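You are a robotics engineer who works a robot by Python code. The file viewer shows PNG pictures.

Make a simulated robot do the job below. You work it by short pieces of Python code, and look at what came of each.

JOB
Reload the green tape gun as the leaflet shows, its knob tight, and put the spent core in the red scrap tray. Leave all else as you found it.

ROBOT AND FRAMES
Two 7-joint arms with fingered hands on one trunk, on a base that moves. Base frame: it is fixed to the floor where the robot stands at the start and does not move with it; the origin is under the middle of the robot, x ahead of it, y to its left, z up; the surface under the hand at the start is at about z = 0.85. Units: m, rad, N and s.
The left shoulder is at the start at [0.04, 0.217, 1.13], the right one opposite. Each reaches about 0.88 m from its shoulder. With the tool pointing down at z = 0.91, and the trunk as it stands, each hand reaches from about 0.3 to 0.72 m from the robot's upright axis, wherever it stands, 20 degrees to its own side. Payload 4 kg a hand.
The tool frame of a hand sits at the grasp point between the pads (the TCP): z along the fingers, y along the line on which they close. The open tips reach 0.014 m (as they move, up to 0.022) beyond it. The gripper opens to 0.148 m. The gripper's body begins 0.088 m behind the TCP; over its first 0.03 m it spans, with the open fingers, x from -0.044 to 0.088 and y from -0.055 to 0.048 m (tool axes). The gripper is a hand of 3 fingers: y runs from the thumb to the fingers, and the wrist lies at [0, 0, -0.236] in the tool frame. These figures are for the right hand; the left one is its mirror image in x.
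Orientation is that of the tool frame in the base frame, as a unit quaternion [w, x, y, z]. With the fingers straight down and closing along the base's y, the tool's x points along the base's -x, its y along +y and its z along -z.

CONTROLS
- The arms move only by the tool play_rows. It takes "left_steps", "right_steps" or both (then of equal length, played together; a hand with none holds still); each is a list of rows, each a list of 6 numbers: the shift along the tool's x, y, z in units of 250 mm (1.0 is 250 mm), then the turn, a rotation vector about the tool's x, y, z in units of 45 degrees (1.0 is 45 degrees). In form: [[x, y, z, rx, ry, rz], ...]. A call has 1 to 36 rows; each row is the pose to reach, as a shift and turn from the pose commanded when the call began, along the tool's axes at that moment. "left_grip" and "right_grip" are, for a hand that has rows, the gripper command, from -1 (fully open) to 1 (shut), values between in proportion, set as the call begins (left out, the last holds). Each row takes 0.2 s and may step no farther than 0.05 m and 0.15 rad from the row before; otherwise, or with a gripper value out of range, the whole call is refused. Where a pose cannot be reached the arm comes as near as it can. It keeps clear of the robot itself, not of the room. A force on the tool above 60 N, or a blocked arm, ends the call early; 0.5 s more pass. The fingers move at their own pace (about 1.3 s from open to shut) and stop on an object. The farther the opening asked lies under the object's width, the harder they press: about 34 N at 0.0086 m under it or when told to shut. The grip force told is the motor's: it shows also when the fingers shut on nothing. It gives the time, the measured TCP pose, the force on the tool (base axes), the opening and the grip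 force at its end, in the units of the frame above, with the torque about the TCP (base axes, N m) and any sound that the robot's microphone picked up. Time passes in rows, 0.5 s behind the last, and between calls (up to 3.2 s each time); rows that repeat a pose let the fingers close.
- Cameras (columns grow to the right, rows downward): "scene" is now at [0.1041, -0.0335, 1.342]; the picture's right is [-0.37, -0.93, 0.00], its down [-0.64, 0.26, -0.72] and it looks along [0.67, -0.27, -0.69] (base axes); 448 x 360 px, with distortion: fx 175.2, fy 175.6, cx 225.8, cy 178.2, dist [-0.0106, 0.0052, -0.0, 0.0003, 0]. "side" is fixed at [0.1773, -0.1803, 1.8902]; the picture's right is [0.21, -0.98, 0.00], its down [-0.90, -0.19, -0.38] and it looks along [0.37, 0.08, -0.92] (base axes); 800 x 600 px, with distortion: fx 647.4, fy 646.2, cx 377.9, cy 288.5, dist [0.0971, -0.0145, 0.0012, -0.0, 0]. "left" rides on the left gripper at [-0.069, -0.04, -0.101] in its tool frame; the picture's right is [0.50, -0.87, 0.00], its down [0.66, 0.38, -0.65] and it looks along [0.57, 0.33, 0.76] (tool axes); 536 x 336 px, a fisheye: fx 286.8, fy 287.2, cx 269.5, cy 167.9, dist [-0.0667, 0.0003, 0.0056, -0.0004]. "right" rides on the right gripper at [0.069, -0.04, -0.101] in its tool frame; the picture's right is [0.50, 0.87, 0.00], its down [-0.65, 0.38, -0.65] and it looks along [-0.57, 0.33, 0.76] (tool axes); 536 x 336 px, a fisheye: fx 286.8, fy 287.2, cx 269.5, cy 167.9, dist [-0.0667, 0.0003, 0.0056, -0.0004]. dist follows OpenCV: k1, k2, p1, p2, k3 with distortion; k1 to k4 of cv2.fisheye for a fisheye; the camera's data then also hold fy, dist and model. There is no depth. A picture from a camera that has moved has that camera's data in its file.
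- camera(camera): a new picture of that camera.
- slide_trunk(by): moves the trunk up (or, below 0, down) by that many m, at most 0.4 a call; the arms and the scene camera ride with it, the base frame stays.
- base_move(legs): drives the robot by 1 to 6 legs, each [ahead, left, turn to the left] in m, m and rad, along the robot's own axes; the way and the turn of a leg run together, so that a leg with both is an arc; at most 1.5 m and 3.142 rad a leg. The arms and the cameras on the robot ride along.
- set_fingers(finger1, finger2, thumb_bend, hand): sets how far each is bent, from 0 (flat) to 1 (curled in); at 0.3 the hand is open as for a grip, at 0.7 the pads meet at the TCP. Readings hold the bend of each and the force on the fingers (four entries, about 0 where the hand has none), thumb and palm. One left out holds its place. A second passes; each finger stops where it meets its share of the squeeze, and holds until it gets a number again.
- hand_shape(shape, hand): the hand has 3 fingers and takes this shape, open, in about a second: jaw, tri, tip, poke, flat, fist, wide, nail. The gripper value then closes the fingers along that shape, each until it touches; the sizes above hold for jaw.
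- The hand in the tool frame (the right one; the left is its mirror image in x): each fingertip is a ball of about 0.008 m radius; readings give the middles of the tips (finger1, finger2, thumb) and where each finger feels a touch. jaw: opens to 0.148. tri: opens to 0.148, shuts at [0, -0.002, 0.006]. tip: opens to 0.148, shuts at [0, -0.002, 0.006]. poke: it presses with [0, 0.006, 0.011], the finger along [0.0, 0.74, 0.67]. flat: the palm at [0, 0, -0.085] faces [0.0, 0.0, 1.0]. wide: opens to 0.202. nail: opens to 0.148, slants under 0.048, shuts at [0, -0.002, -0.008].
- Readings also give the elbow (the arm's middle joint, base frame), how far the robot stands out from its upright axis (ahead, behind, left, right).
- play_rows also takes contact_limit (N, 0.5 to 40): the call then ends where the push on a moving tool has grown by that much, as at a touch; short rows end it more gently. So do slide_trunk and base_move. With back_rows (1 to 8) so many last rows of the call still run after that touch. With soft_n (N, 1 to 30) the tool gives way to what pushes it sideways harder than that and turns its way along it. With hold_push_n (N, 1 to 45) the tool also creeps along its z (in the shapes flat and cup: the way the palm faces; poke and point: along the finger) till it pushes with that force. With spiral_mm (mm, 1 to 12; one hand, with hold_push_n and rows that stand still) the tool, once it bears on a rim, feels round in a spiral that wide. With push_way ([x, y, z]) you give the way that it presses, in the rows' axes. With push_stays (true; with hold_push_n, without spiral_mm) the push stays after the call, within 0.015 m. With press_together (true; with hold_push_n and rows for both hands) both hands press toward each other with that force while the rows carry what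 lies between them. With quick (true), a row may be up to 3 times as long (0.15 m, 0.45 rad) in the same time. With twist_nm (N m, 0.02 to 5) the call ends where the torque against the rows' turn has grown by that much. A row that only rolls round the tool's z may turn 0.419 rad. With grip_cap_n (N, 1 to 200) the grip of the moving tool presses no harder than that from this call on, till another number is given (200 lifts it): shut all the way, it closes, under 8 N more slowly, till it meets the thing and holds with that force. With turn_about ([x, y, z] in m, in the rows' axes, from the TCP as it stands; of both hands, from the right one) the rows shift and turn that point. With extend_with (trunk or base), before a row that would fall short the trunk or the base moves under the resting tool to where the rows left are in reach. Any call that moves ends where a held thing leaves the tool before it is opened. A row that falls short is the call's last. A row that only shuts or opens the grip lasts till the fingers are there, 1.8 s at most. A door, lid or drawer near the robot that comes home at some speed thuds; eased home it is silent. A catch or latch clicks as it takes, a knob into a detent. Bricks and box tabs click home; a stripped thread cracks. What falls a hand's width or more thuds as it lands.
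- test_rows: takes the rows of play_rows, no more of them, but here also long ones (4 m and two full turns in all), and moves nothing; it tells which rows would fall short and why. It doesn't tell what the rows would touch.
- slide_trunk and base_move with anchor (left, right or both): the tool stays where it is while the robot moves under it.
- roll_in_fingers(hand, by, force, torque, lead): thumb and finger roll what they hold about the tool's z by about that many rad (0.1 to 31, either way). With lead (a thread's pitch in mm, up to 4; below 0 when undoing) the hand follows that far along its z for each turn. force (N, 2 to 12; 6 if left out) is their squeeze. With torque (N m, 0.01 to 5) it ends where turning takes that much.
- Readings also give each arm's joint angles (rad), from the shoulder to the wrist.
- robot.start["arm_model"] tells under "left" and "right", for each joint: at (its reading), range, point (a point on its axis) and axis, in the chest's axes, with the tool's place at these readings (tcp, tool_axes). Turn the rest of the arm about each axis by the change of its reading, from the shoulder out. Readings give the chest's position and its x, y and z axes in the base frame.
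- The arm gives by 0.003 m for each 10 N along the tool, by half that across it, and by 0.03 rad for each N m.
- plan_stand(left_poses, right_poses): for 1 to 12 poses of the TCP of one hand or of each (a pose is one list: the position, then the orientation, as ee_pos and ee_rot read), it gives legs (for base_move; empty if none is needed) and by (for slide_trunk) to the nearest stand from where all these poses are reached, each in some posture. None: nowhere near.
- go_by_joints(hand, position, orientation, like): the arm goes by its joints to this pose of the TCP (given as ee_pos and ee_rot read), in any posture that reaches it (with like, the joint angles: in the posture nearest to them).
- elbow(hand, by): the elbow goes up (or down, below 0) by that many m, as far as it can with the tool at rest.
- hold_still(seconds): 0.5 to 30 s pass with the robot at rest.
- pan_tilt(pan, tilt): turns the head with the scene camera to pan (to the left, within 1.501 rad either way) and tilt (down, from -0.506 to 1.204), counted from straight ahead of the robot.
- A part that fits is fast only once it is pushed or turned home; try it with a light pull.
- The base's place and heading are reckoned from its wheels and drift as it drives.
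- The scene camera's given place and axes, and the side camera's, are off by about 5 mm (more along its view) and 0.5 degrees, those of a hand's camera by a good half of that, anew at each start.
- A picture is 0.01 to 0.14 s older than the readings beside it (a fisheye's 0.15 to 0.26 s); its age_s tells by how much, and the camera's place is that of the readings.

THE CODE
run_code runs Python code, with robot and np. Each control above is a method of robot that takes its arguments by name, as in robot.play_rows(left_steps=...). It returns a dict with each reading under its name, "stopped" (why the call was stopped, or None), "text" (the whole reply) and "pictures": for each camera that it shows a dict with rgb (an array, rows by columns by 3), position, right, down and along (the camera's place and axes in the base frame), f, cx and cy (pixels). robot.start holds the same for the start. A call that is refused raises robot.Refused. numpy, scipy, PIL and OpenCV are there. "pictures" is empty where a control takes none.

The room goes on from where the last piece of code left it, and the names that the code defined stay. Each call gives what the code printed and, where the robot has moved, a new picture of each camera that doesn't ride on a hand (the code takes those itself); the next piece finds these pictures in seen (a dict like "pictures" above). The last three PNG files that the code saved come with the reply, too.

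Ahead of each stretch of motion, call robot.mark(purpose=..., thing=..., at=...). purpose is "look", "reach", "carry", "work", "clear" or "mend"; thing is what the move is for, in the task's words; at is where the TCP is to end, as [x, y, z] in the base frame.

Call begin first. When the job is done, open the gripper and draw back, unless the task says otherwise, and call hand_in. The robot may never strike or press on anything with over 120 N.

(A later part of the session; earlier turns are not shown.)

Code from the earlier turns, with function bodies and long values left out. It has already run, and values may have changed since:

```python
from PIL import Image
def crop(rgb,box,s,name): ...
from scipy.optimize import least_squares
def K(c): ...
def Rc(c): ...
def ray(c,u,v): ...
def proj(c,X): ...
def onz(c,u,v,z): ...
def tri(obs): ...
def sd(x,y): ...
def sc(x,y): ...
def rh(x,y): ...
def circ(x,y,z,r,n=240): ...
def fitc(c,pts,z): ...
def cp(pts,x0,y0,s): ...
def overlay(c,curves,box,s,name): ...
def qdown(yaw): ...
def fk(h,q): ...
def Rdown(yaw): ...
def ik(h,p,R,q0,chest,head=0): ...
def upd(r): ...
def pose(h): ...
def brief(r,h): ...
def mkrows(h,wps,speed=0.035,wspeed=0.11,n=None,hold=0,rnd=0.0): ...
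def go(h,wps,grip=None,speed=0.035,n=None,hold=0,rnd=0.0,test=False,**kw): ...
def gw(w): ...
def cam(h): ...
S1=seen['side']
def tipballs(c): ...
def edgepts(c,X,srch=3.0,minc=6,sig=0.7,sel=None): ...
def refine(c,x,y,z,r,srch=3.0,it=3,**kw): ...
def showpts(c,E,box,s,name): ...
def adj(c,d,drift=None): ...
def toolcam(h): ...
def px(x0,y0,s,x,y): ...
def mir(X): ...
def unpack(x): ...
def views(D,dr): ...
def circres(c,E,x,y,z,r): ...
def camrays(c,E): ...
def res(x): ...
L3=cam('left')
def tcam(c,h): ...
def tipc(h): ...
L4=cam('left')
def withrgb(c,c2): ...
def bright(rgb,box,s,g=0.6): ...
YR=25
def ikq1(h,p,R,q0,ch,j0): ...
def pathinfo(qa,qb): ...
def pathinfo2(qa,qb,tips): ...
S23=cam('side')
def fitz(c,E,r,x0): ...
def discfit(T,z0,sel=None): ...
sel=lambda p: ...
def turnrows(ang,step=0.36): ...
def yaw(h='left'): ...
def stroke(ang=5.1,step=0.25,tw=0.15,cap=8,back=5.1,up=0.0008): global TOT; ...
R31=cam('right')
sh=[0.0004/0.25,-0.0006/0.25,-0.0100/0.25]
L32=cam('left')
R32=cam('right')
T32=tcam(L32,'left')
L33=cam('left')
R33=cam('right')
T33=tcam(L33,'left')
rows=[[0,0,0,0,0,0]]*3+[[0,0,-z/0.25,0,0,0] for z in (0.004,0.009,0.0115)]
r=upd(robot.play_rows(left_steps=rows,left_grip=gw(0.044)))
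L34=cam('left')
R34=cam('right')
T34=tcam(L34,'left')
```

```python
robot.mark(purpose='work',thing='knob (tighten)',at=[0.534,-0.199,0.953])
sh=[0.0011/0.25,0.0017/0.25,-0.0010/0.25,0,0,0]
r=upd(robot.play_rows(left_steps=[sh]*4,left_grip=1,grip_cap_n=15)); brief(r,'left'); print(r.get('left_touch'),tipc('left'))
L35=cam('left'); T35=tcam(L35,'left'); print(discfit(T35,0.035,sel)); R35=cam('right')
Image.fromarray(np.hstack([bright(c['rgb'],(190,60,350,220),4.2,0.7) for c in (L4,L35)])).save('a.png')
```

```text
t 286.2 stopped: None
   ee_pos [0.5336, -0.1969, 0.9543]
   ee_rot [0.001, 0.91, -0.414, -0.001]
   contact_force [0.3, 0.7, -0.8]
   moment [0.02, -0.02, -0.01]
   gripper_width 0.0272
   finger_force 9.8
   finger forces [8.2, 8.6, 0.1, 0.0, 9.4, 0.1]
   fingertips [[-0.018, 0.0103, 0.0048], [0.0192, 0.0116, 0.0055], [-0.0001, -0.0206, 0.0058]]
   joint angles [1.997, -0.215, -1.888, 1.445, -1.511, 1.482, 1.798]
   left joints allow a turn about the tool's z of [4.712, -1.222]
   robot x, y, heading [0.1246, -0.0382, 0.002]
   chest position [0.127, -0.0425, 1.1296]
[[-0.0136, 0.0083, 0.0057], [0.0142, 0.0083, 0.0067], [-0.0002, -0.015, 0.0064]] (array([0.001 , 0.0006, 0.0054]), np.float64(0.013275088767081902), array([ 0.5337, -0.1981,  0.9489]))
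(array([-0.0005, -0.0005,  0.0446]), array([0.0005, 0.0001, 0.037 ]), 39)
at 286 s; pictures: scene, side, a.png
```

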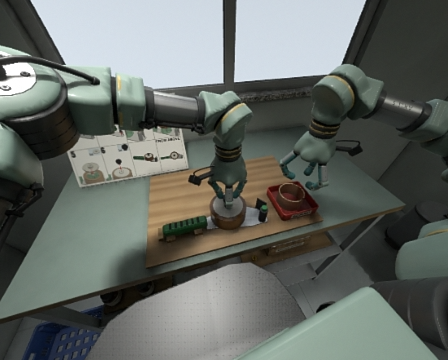

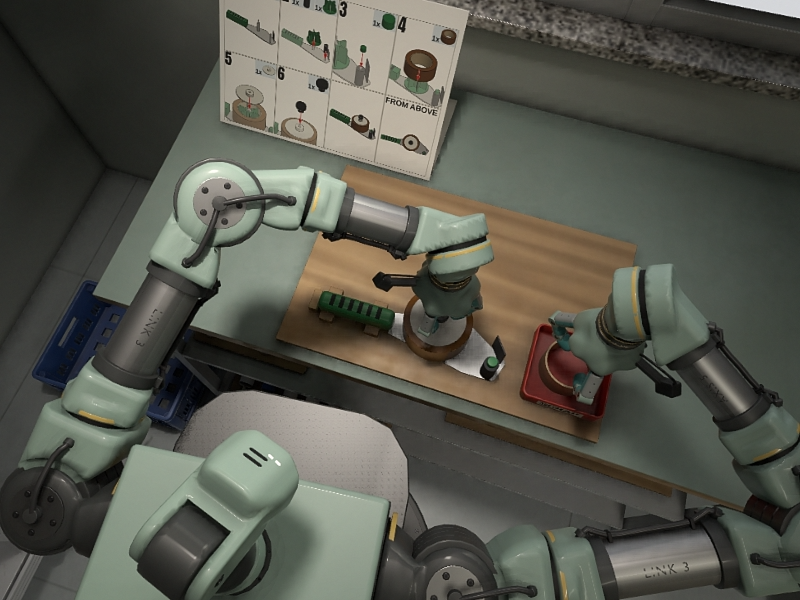

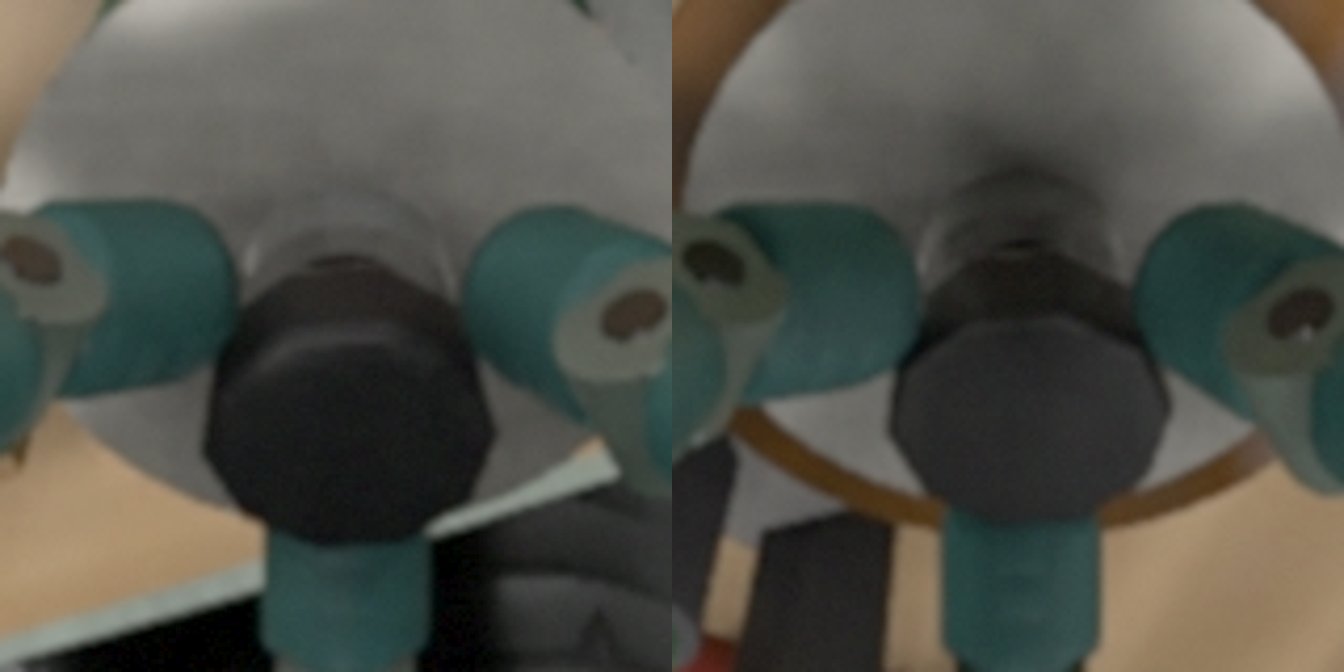

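```python
y0=yaw()
rows=[[0,0,0,0,0,float(a/(np.pi/4))] for a in np.arange(1,36)*0.12]
r=upd(robot.play_rows(left_steps=rows,twist_nm=0.25)); brief(r,'left'); print(r.get('left_touch'))
print('turned',(y0-yaw()+0.3)%(2*np.pi)-0.3)
L36=cam('left'); T36=tcam(L36,'left'); print(discfit(T36,0.035,sel)); R36=cam('right')
Image.fromarray(np.hstack([bright(c['rgb'],(190,60,350,220),4.2,0.7) for c in (L35,L36)])).save('a.png')
Image.fromarray(np.hstack([bright(c['rgb'],(280,150,410,300),5,0.7) for c in (R35,R36)])).save('b.png')
```

```text
t 289.7 stopped: stopped in row 10 (left hand): the torque grew by the amount asked; the commanded pose is now the measured one
   ee_pos [0.5335, -0.1973, 0.9542]
   ee_rot [-0.001, -0.567, 0.824, 0.001]
   contact_force [0.6, -1.3, -0.4]
   moment [-0.03, -0.04, 0.23]
   gripper_width 0.0268
   finger_force 15.3
   finger forces [12.1, 15.5, 0.1, 0.0, 14.7, 0.0]
   fingertips [[-0.0158, 0.0122, 0.0048], [0.0195, 0.0097, 0.0068], [-0.0006, -0.0199, 0.0066]]
   joint angles [1.988, -0.213, -1.876, 1.443, -1.531, 1.497, 0.716]
   left joints allow a turn about the tool's z of [3.665, -2.269]
   robot x, y, heading [0.1246, -0.0383, 0.002]
   chest position [0.127, -0.0428, 1.1296]
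   stopped in row 10 (left hand) the torque grew by the amount asked; the commanded pose is now the measured one
[[-0.0122, 0.0087, 0.0056], [0.0148, 0.0087, 0.0059], [0.001, -0.0156, 0.006]]
turned 1.0822748439710086
(array([0.001 , 0.0017, 0.0449]), array([0.0016, 0.002 , 0.036 ]), 38)
at 290 s; pictures: scene, side, a.png, b.png
```

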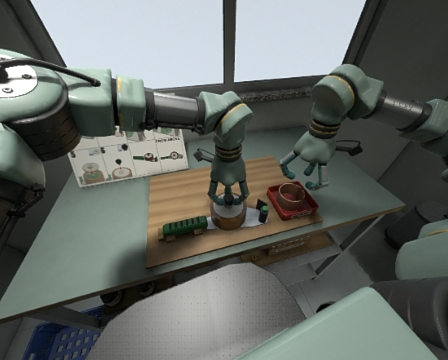

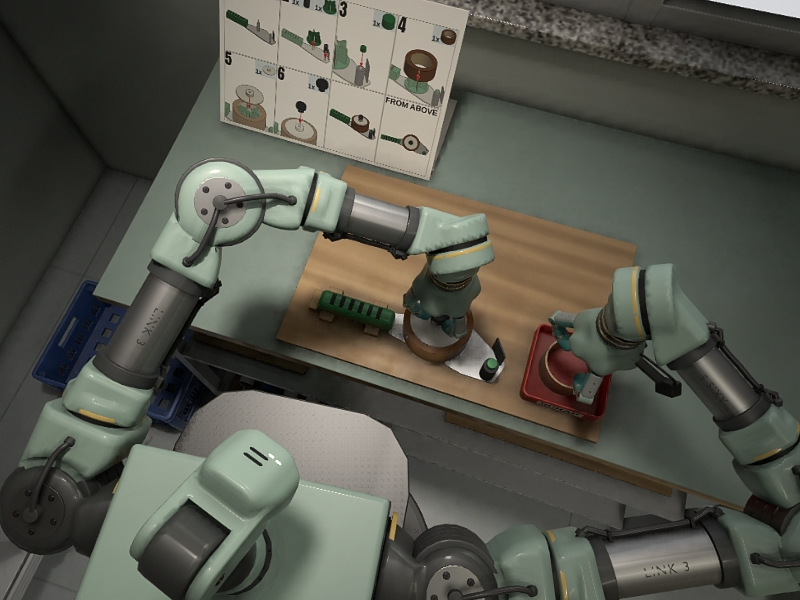

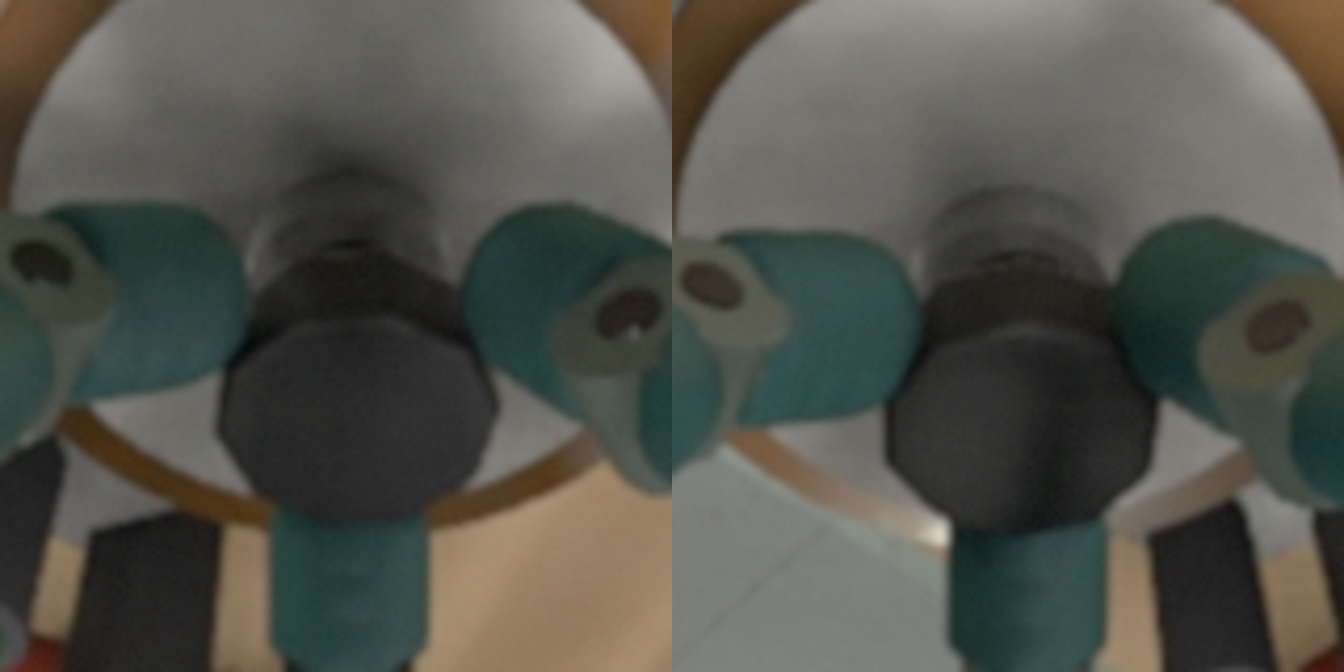

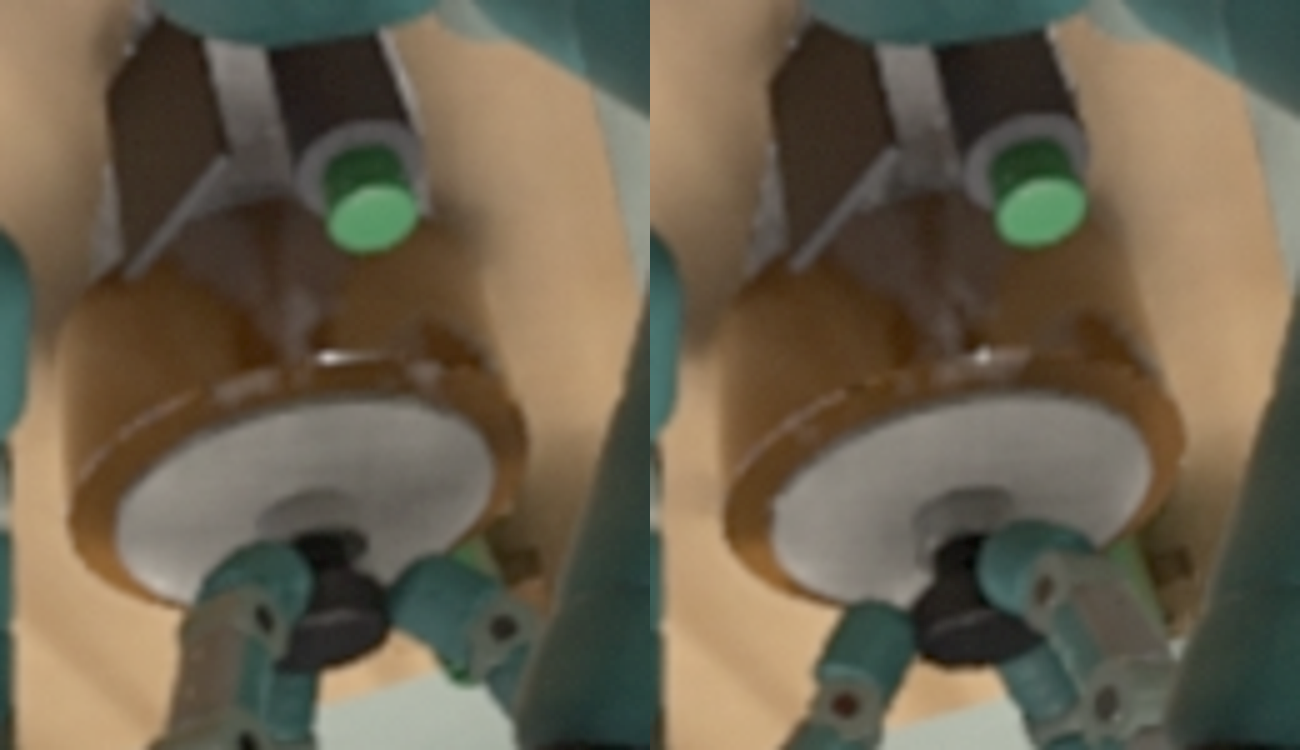

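```python
def decfit(L,zt,dbg=None):
    T=tcam(L,'left'); T['rgb']=((L['rgb']/255.)**0.6*255).astype(np.uint8)
    best=None
    E=edgepts(T,circ(0.0008,0.0008,zt,0.0148,240),srch=5,minc=4,sig=0.6)
    X=np.array([onz(T,u,v,zt) for u,v in E])[:,:2]
    far=(X@np.array([0.866,0.5]))>-0.001; X=X[far]; E=E[far]
    def f(q):
        d=X-q[:2]; a=(np.arctan2(d[:,1],d[:,0])-q[3])%(np.pi/5)-np.pi/10
        return np.hypot(*d.T)*np.cos(a)-q[2]
    for ph in np.arange(0,np.pi/5,0.08):
        s=least_squares(f,[0.0008,0.0008,0.0143,ph],loss='cauchy',f_scale=0.00015,x_scale=[.001,.001,.001,.1])
        if best is None or s.cost<best.cost: best=s
    q=best.x; v=L['R']@np.array([np.cos(q[3]),np.sin(q[3]),0]); az=np.degrees(np.arctan2(v[1],v[0]))%36
    return q.round(4),round(az,1),round(float(np.median(np.abs(best.fun))*1000),3)
for nm,L,zt in (('L3',L3,0.001),('L4',L4,-0.0015),('L32',L32,-0.003),('L34',L34,0.0),('L35',L35,0.002),('L36',L36,0.002)): print(nm,decfit(L,zt))
```

```text
L3 (array([0.0028, 0.0009, 0.0144, 0.7561]), np.float64(28.7), 0.576)
L4 (array([0.0004, 0.0004, 0.0149, 0.1198]), np.float64(29.3), 0.068)
L32 (array([0.0019, 0.0015, 0.0147, 0.1043]), np.float64(17.3), 0.142)
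L34 (array([0.0022, 0.002 , 0.0148, 0.119 ]), np.float64(16.3), 0.111)
L35 (array([ 0.0015, -0.0002,  0.0144,  0.0935]), np.float64(17.7), 0.152)
L36 (array([0.0017, 0.0011, 0.0147, 0.5633]), np.float64(0.8), 0.055)
at 290 s; pictures: none, as the robot has not moved
```

```python
y0=yaw()
rows=[[0,0,0,0,0,0]]*2+[[0,0,0,0,0,float(a/(np.pi/4))] for a in np.arange(1,21)*0.045]
r=upd(robot.play_rows(left_steps=rows,left_grip=1,grip_cap_n=32,twist_nm=0.3)); brief(r,'left'); print(r.get('left_touch'))
print('turned',np.degrees((y0-yaw()+0.3)%(2*np.pi)-0.3))
L37=cam('left'); T37=tcam(L37,'left'); print(discfit(T37,0.035,sel),decfit(L37,0.002)); R37=cam('right')
Image.fromarray(np.hstack([bright(c['rgb'],(190,60,350,220),4.2,0.7) for c in (L36,L37)])).save('a.png')
Image.fromarray(np.hstack([bright(c['rgb'],(280,150,410,300),5,0.7) for c in (R36,R37)])).save('b.png')
print([l for l in r['text'].split('\n') if 'sound' in l or 'heard' in l])
```

```text
t 295.5 stopped: stopped in row 15 (left hand): the torque grew by the amount asked; the commanded pose is now the measured one
   ee_pos [0.5327, -0.1978, 0.9553]
   ee_rot [-0.002, -0.343, 0.939, 0.001]
   contact_force [-2.8, -2.0, 0.0]
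   moment [0.08, 0.02, 0.49]
   gripper_width 0.0271
   finger_force 32.1
   finger forces [32.4, 31.0, 0.0, 0.0, 26.2, 0.1]
   fingertips [[-0.0162, 0.0124, 0.0046], [0.0176, 0.0122, 0.0049], [-0.0005, -0.018, 0.0053]]
   joint angles [1.983, -0.215, -1.873, 1.44, -1.536, 1.504, 0.208]
   left joints allow a turn about the tool's z of [3.142, -2.793]
   robot x, y, heading [0.1246, -0.0382, 0.002]
   chest position [0.1264, -0.043, 1.1296]
   stopped in row 15 (left hand) the torque grew by the amount asked; the commanded pose is now the measured one
[[-0.0131, 0.0098, 0.006], [0.0131, 0.0099, 0.0048], [-0.0001, -0.0131, 0.0055]]
turned 28.931304606819566
(array([0.001 , 0.0032, 0.045 ]), array([0.0014, 0.0034, 0.0357]), 37) (array([0.0016, 0.0027, 0.0148, 0.5333]), np.float64(9.6), 0.106)
[]
at 296 s; pictures: scene, side, a.png, b.png
```

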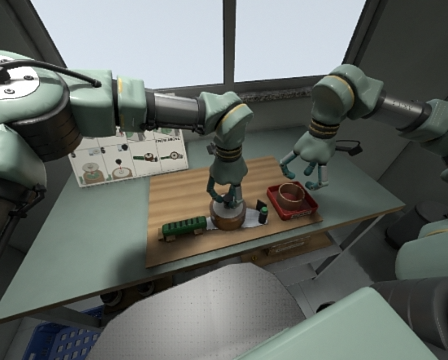

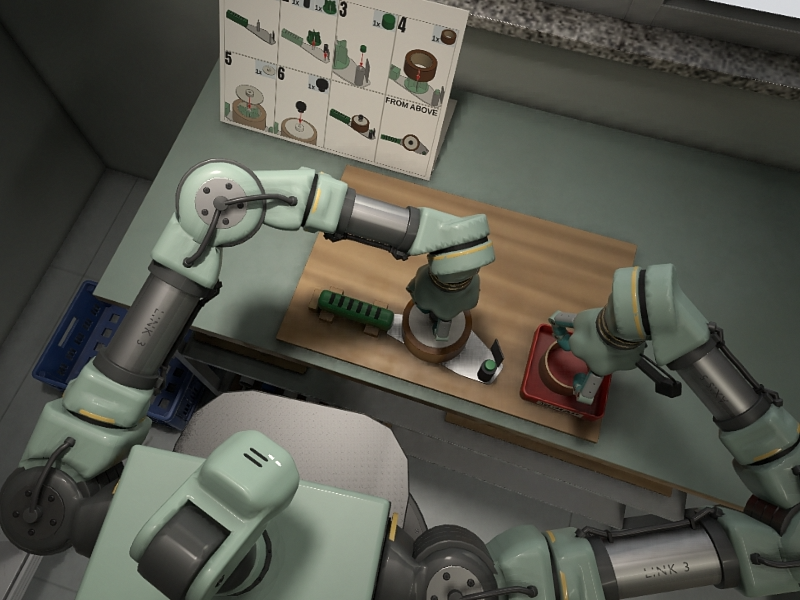

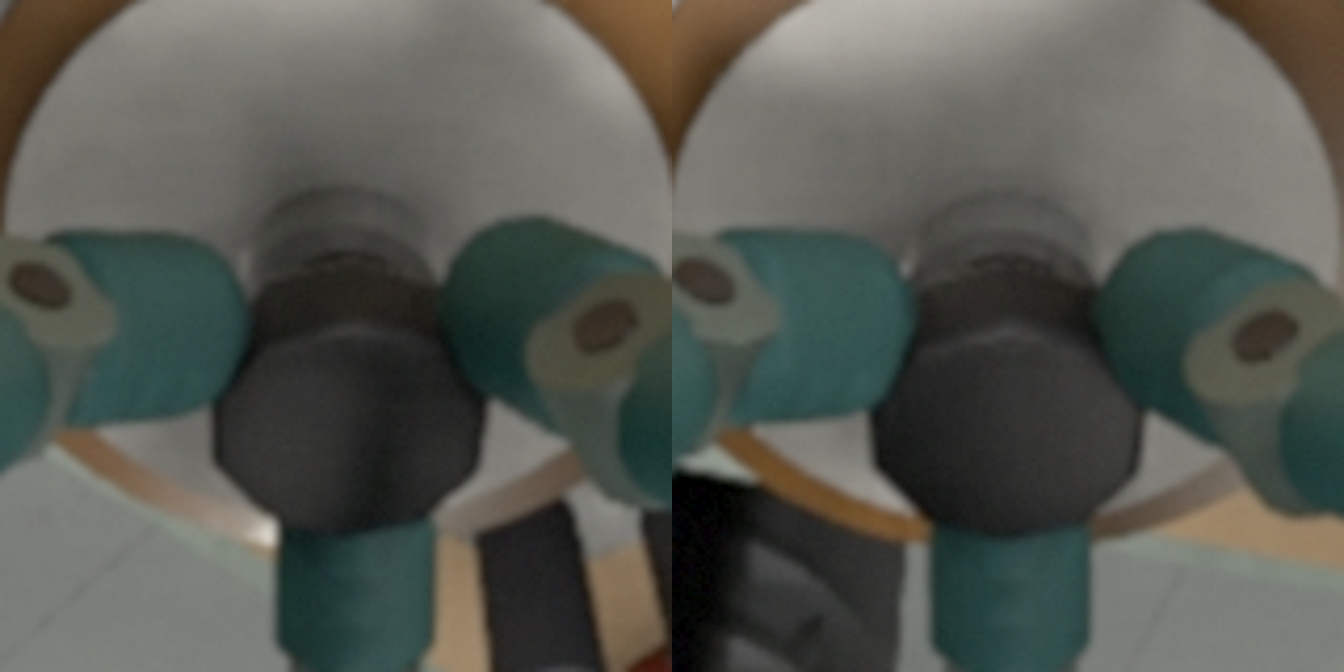

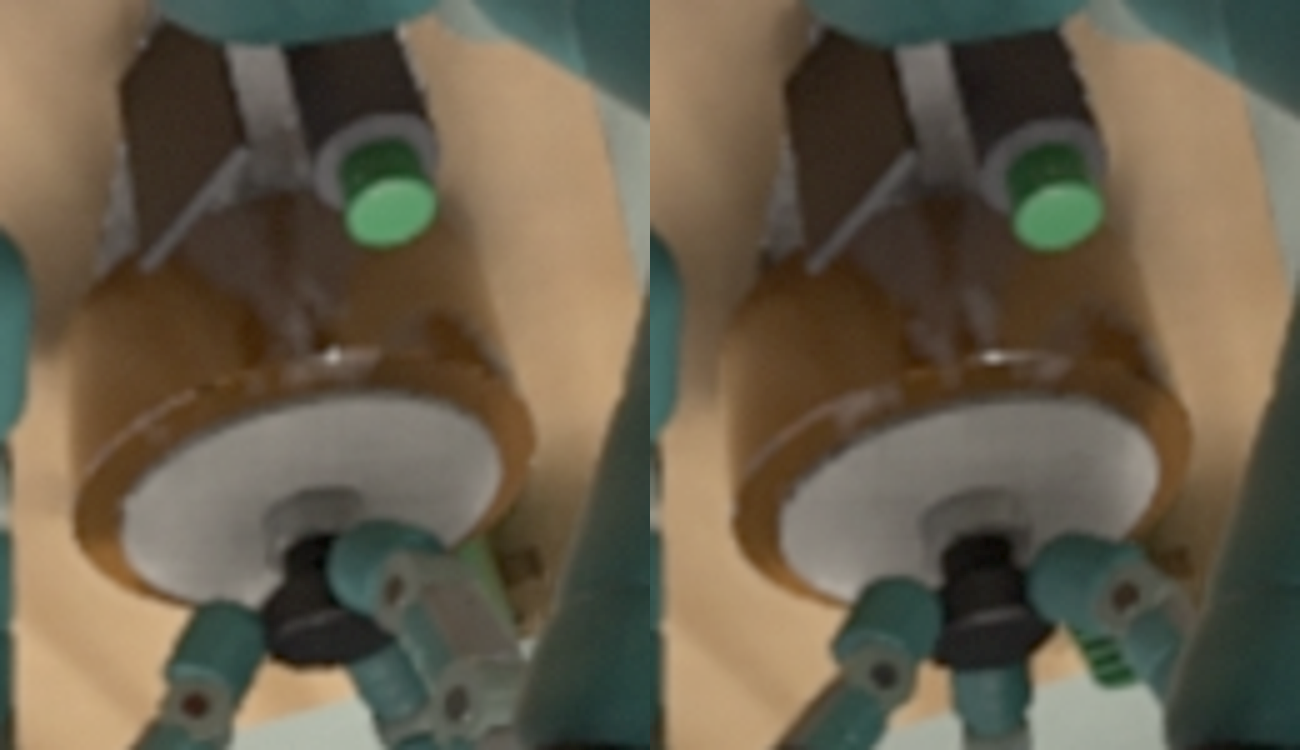

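```python
p,R=pose('left')
robot.mark(purpose='clear',thing='knob of the tape gun',at=[0.50,0.04,1.08])
rows=[[0,0,0,0,0,0]]*3+[[0,0,-z/0.25,0,0,0] for z in (0.004,0.014,0.026)]
r=upd(robot.play_rows(left_steps=rows,left_grip=gw(0.06))); brief(r,'left')
L38=cam('left'); T38=tcam(L38,'left'); R38=cam('right')
a,f,n=discfit(T38,0.062,sel); print(a,f,n)
def decfit2(L,zt,c0):
    T=tcam(L,'left'); T['rgb']=((L['rgb']/255.)**0.6*255).astype(np.uint8); best=None
    E=edgepts(T,circ(c0[0],c0[1],zt,0.0148,240),srch=3,minc=4,sig=0.6)
    X=np.array([onz(T,u,v,zt) for u,v in E])[:,:2]; X=X[((X-c0[:2])@np.array([0.866,0.5]))>-0.002]
    def f(q):
        d=X-q[:2]; a=(np.arctan2(d[:,1],d[:,0])-q[3])%(np.pi/5)-np.pi/10
        return np.hypot(*d.T)*np.cos(a)-q[2]
    for ph in np.arange(0,np.pi/5,0.08):
        s=least_squares(f,[c0[0],c0[1],0.0143,ph],loss='cauchy',f_scale=0.00015,x_scale=[.001,.001,.001,.1])
        if best is None or s.cost<best.cost: best=s
    q=best.x; v=L['R']@np.array([np.cos(q[3]),np.sin(q[3]),0]); return q.round(4),round(np.degrees(np.arctan2(v[1],v[0]))%36,1),np.median(np.abs(best.fun))*1000
print(decfit2(L38,f[2]-0.034,f))
Image.fromarray(bright(L38['rgb'],(150,0,390,200),5,0.7)).save('a.png')
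Image.fromarray(bright(R38['rgb'],(280,150,410,300),7,0.7)).save('b.png')
```

```text
t 298.1 stopped: None
   ee_pos [0.5333, -0.1988, 0.9811]
   ee_rot [0.0, -0.338, 0.941, 0.003]
   contact_force [1.2, 0.0, -0.8]
   moment [0.01, 0.0, -0.01]
   gripper_width 0.0606
   finger_force 0.0
   finger forces [0.0, 0.0, 0.0, 0.1, 0.0, 0.1]
   fingertips [[-0.033, 0.0183, 0.006], [0.0335, 0.0192, 0.0058], [0.0003, -0.0385, 0.0055]]
   joint angles [2.028, -0.211, -1.848, 1.415, -1.508, 1.553, 0.152]
   left joints allow a turn about the tool's z of [3.142, -2.793]
   robot x, y, heading [0.1246, -0.0382, 0.002]
   chest position [0.1267, -0.0426, 1.1296]
[0.01   0.0017 0.0543] [-0.0034 -0.005   0.0356] 22
(array([-0.0044, -0.006 ,  0.0146,  0.5169]), np.float64(9.9), np.float64(0.43219295938487845))
at 298 s; pictures: scene, side, a.png, b.png
```

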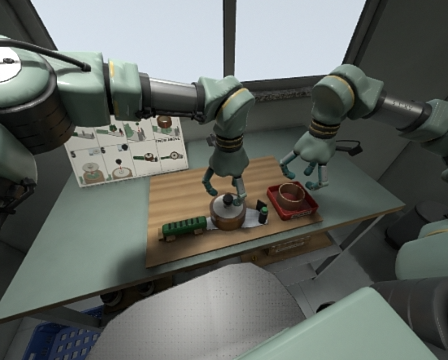

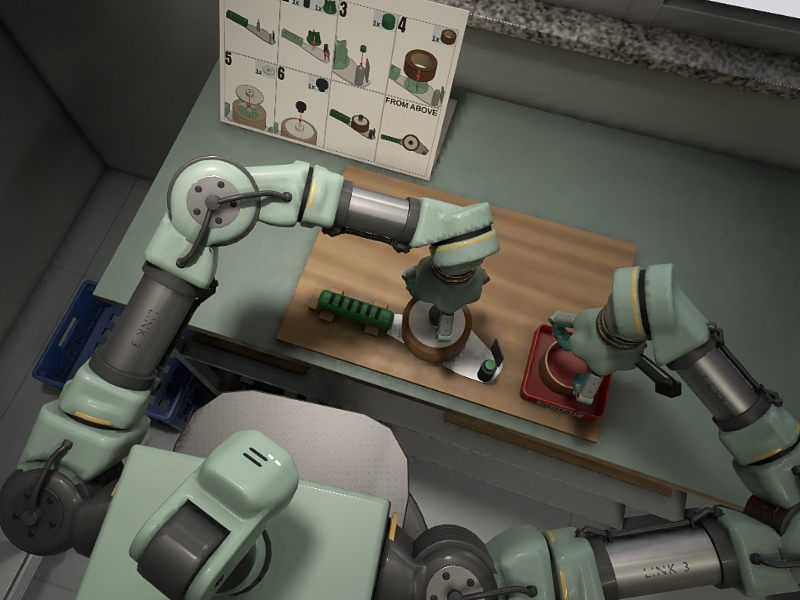

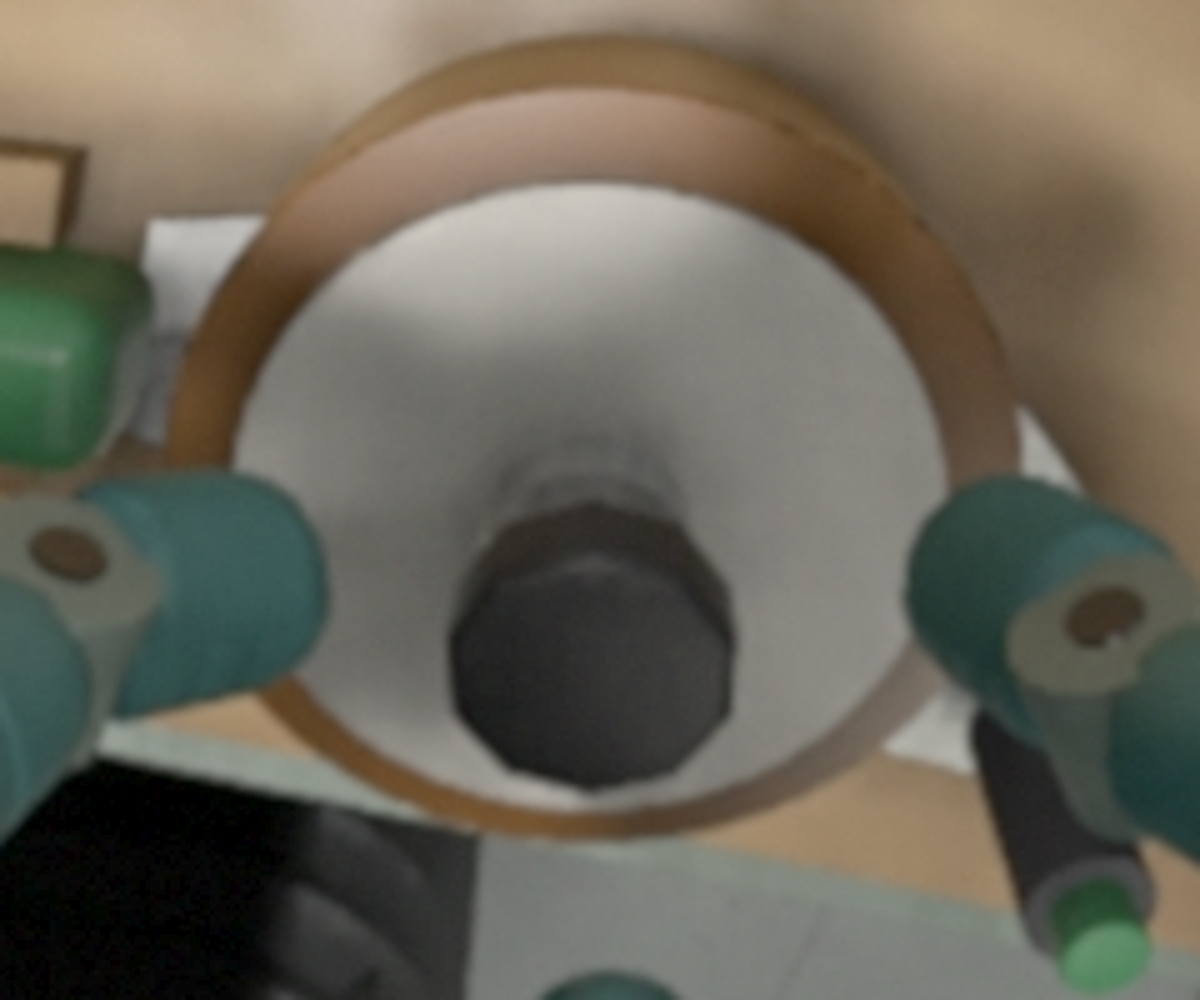

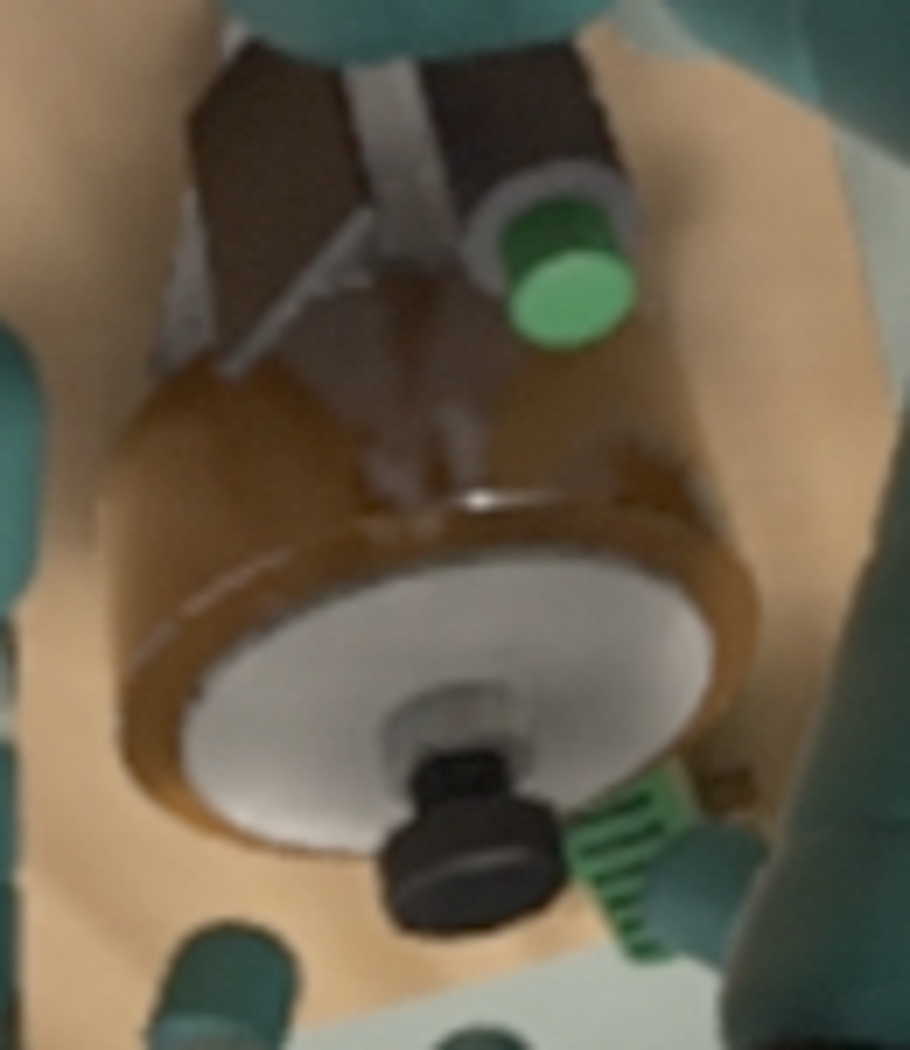

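```python
yl=np.degrees(yaw()); robot.mark(purpose='clear',thing='tape gun',at=[0.50,0.06,1.10])
rl=mkrows('left',[([0.53,-0.17,1.05],Rdown(yl)),([0.50,0.06,1.10],Rdown(yl))],n=12,rnd=1.0)
rr=mkrows('right',[([0.49,-0.46,1.09],Rdown(YR))],n=12)
r=upd(robot.play_rows(left_steps=rl,right_steps=rr,left_grip=-1,right_grip=-1)); print(r['stopped'],r['left_ee_pos'],r['right_ee_pos'],r['left_gripper_width'],r['right_gripper_width'])
SF=cam('side'); RF=cam('right'); CF=cam('scene')
Image.fromarray(np.vstack([bright(c['rgb'],(270,260,640,440),3.4,0.9) for c in (S1,SF)])).save('a.png')
crop(RF['rgb'],(0,0,536,336),2.5,'b.png')
crop(CF['rgb'],(45,85,335,275),4.5,'c.png')
```

```text
None [0.4984, 0.0623, 1.0994] [0.4905, -0.4579, 1.0884] 0.1469 0.148
at 302 s; pictures: scene, side, a.png, b.png, c.png
```

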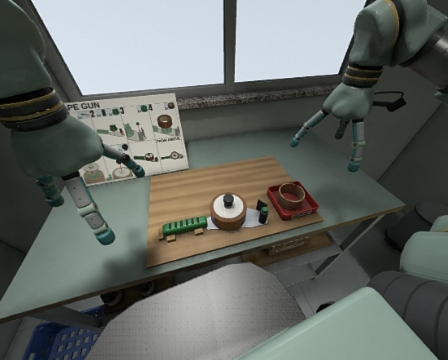

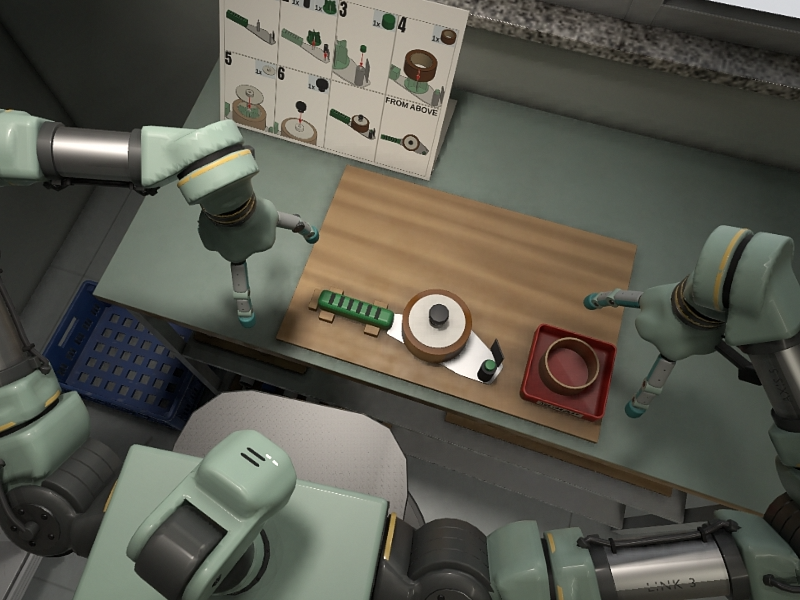

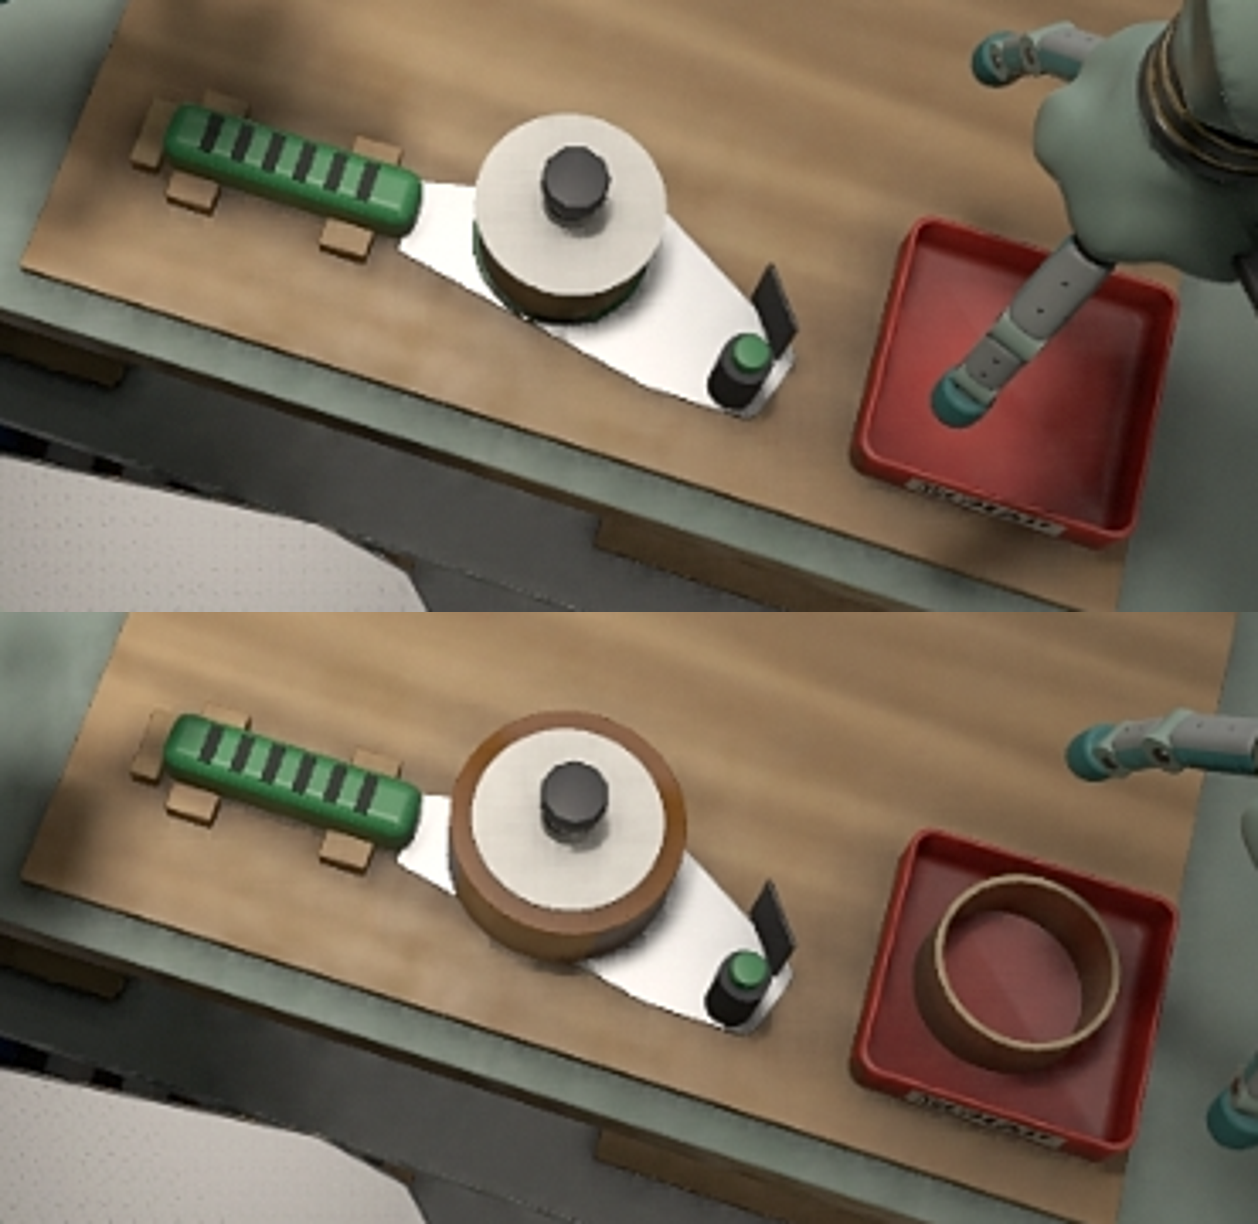

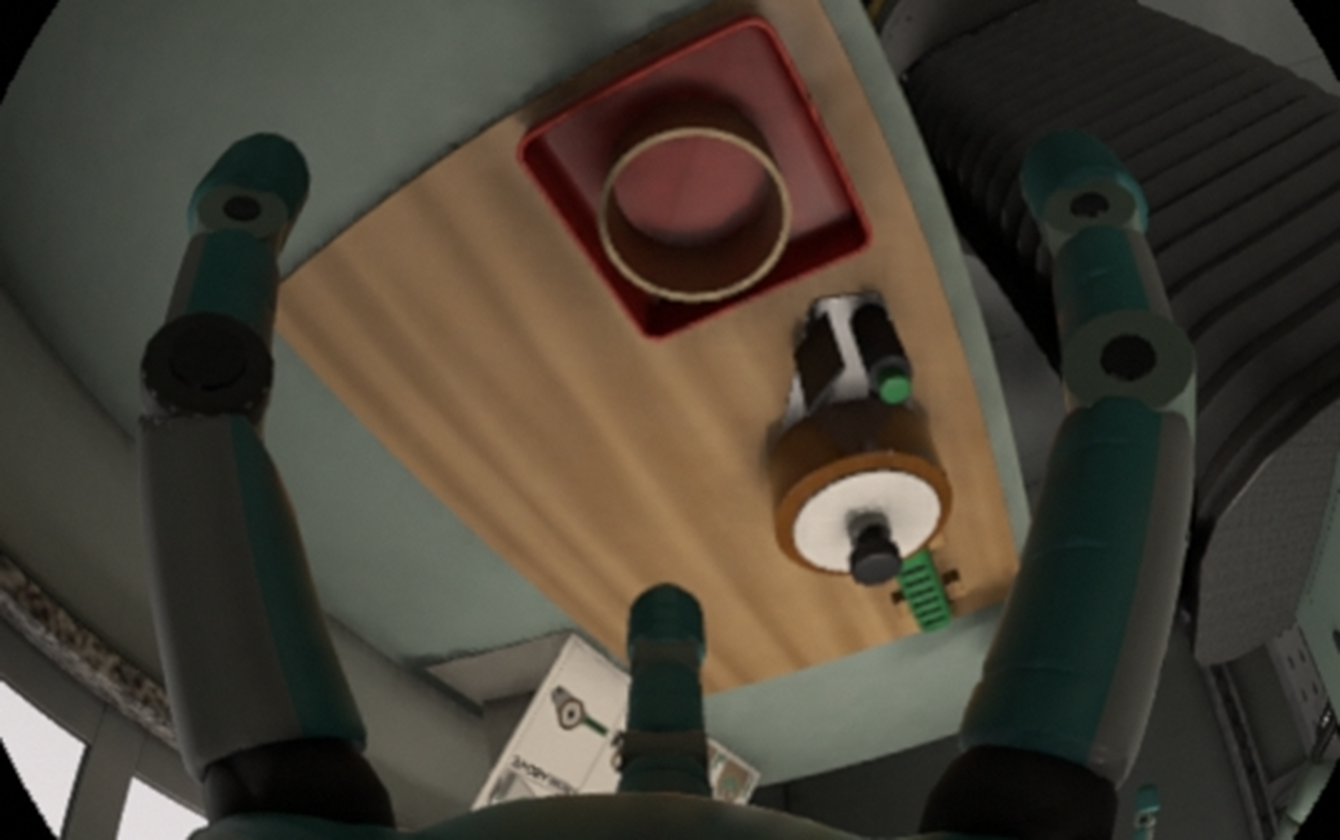

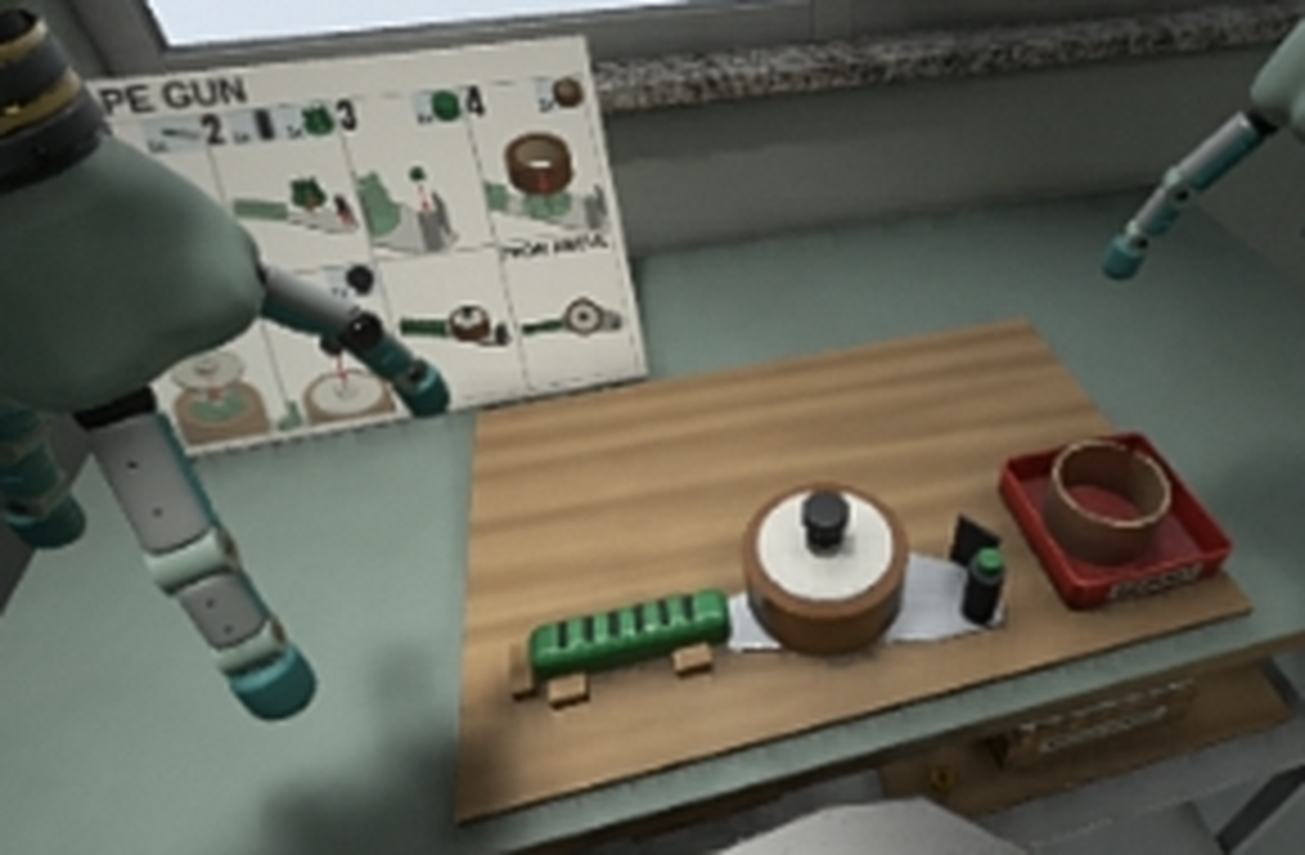

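Request:
hand_in()

```text
Handed in.
```

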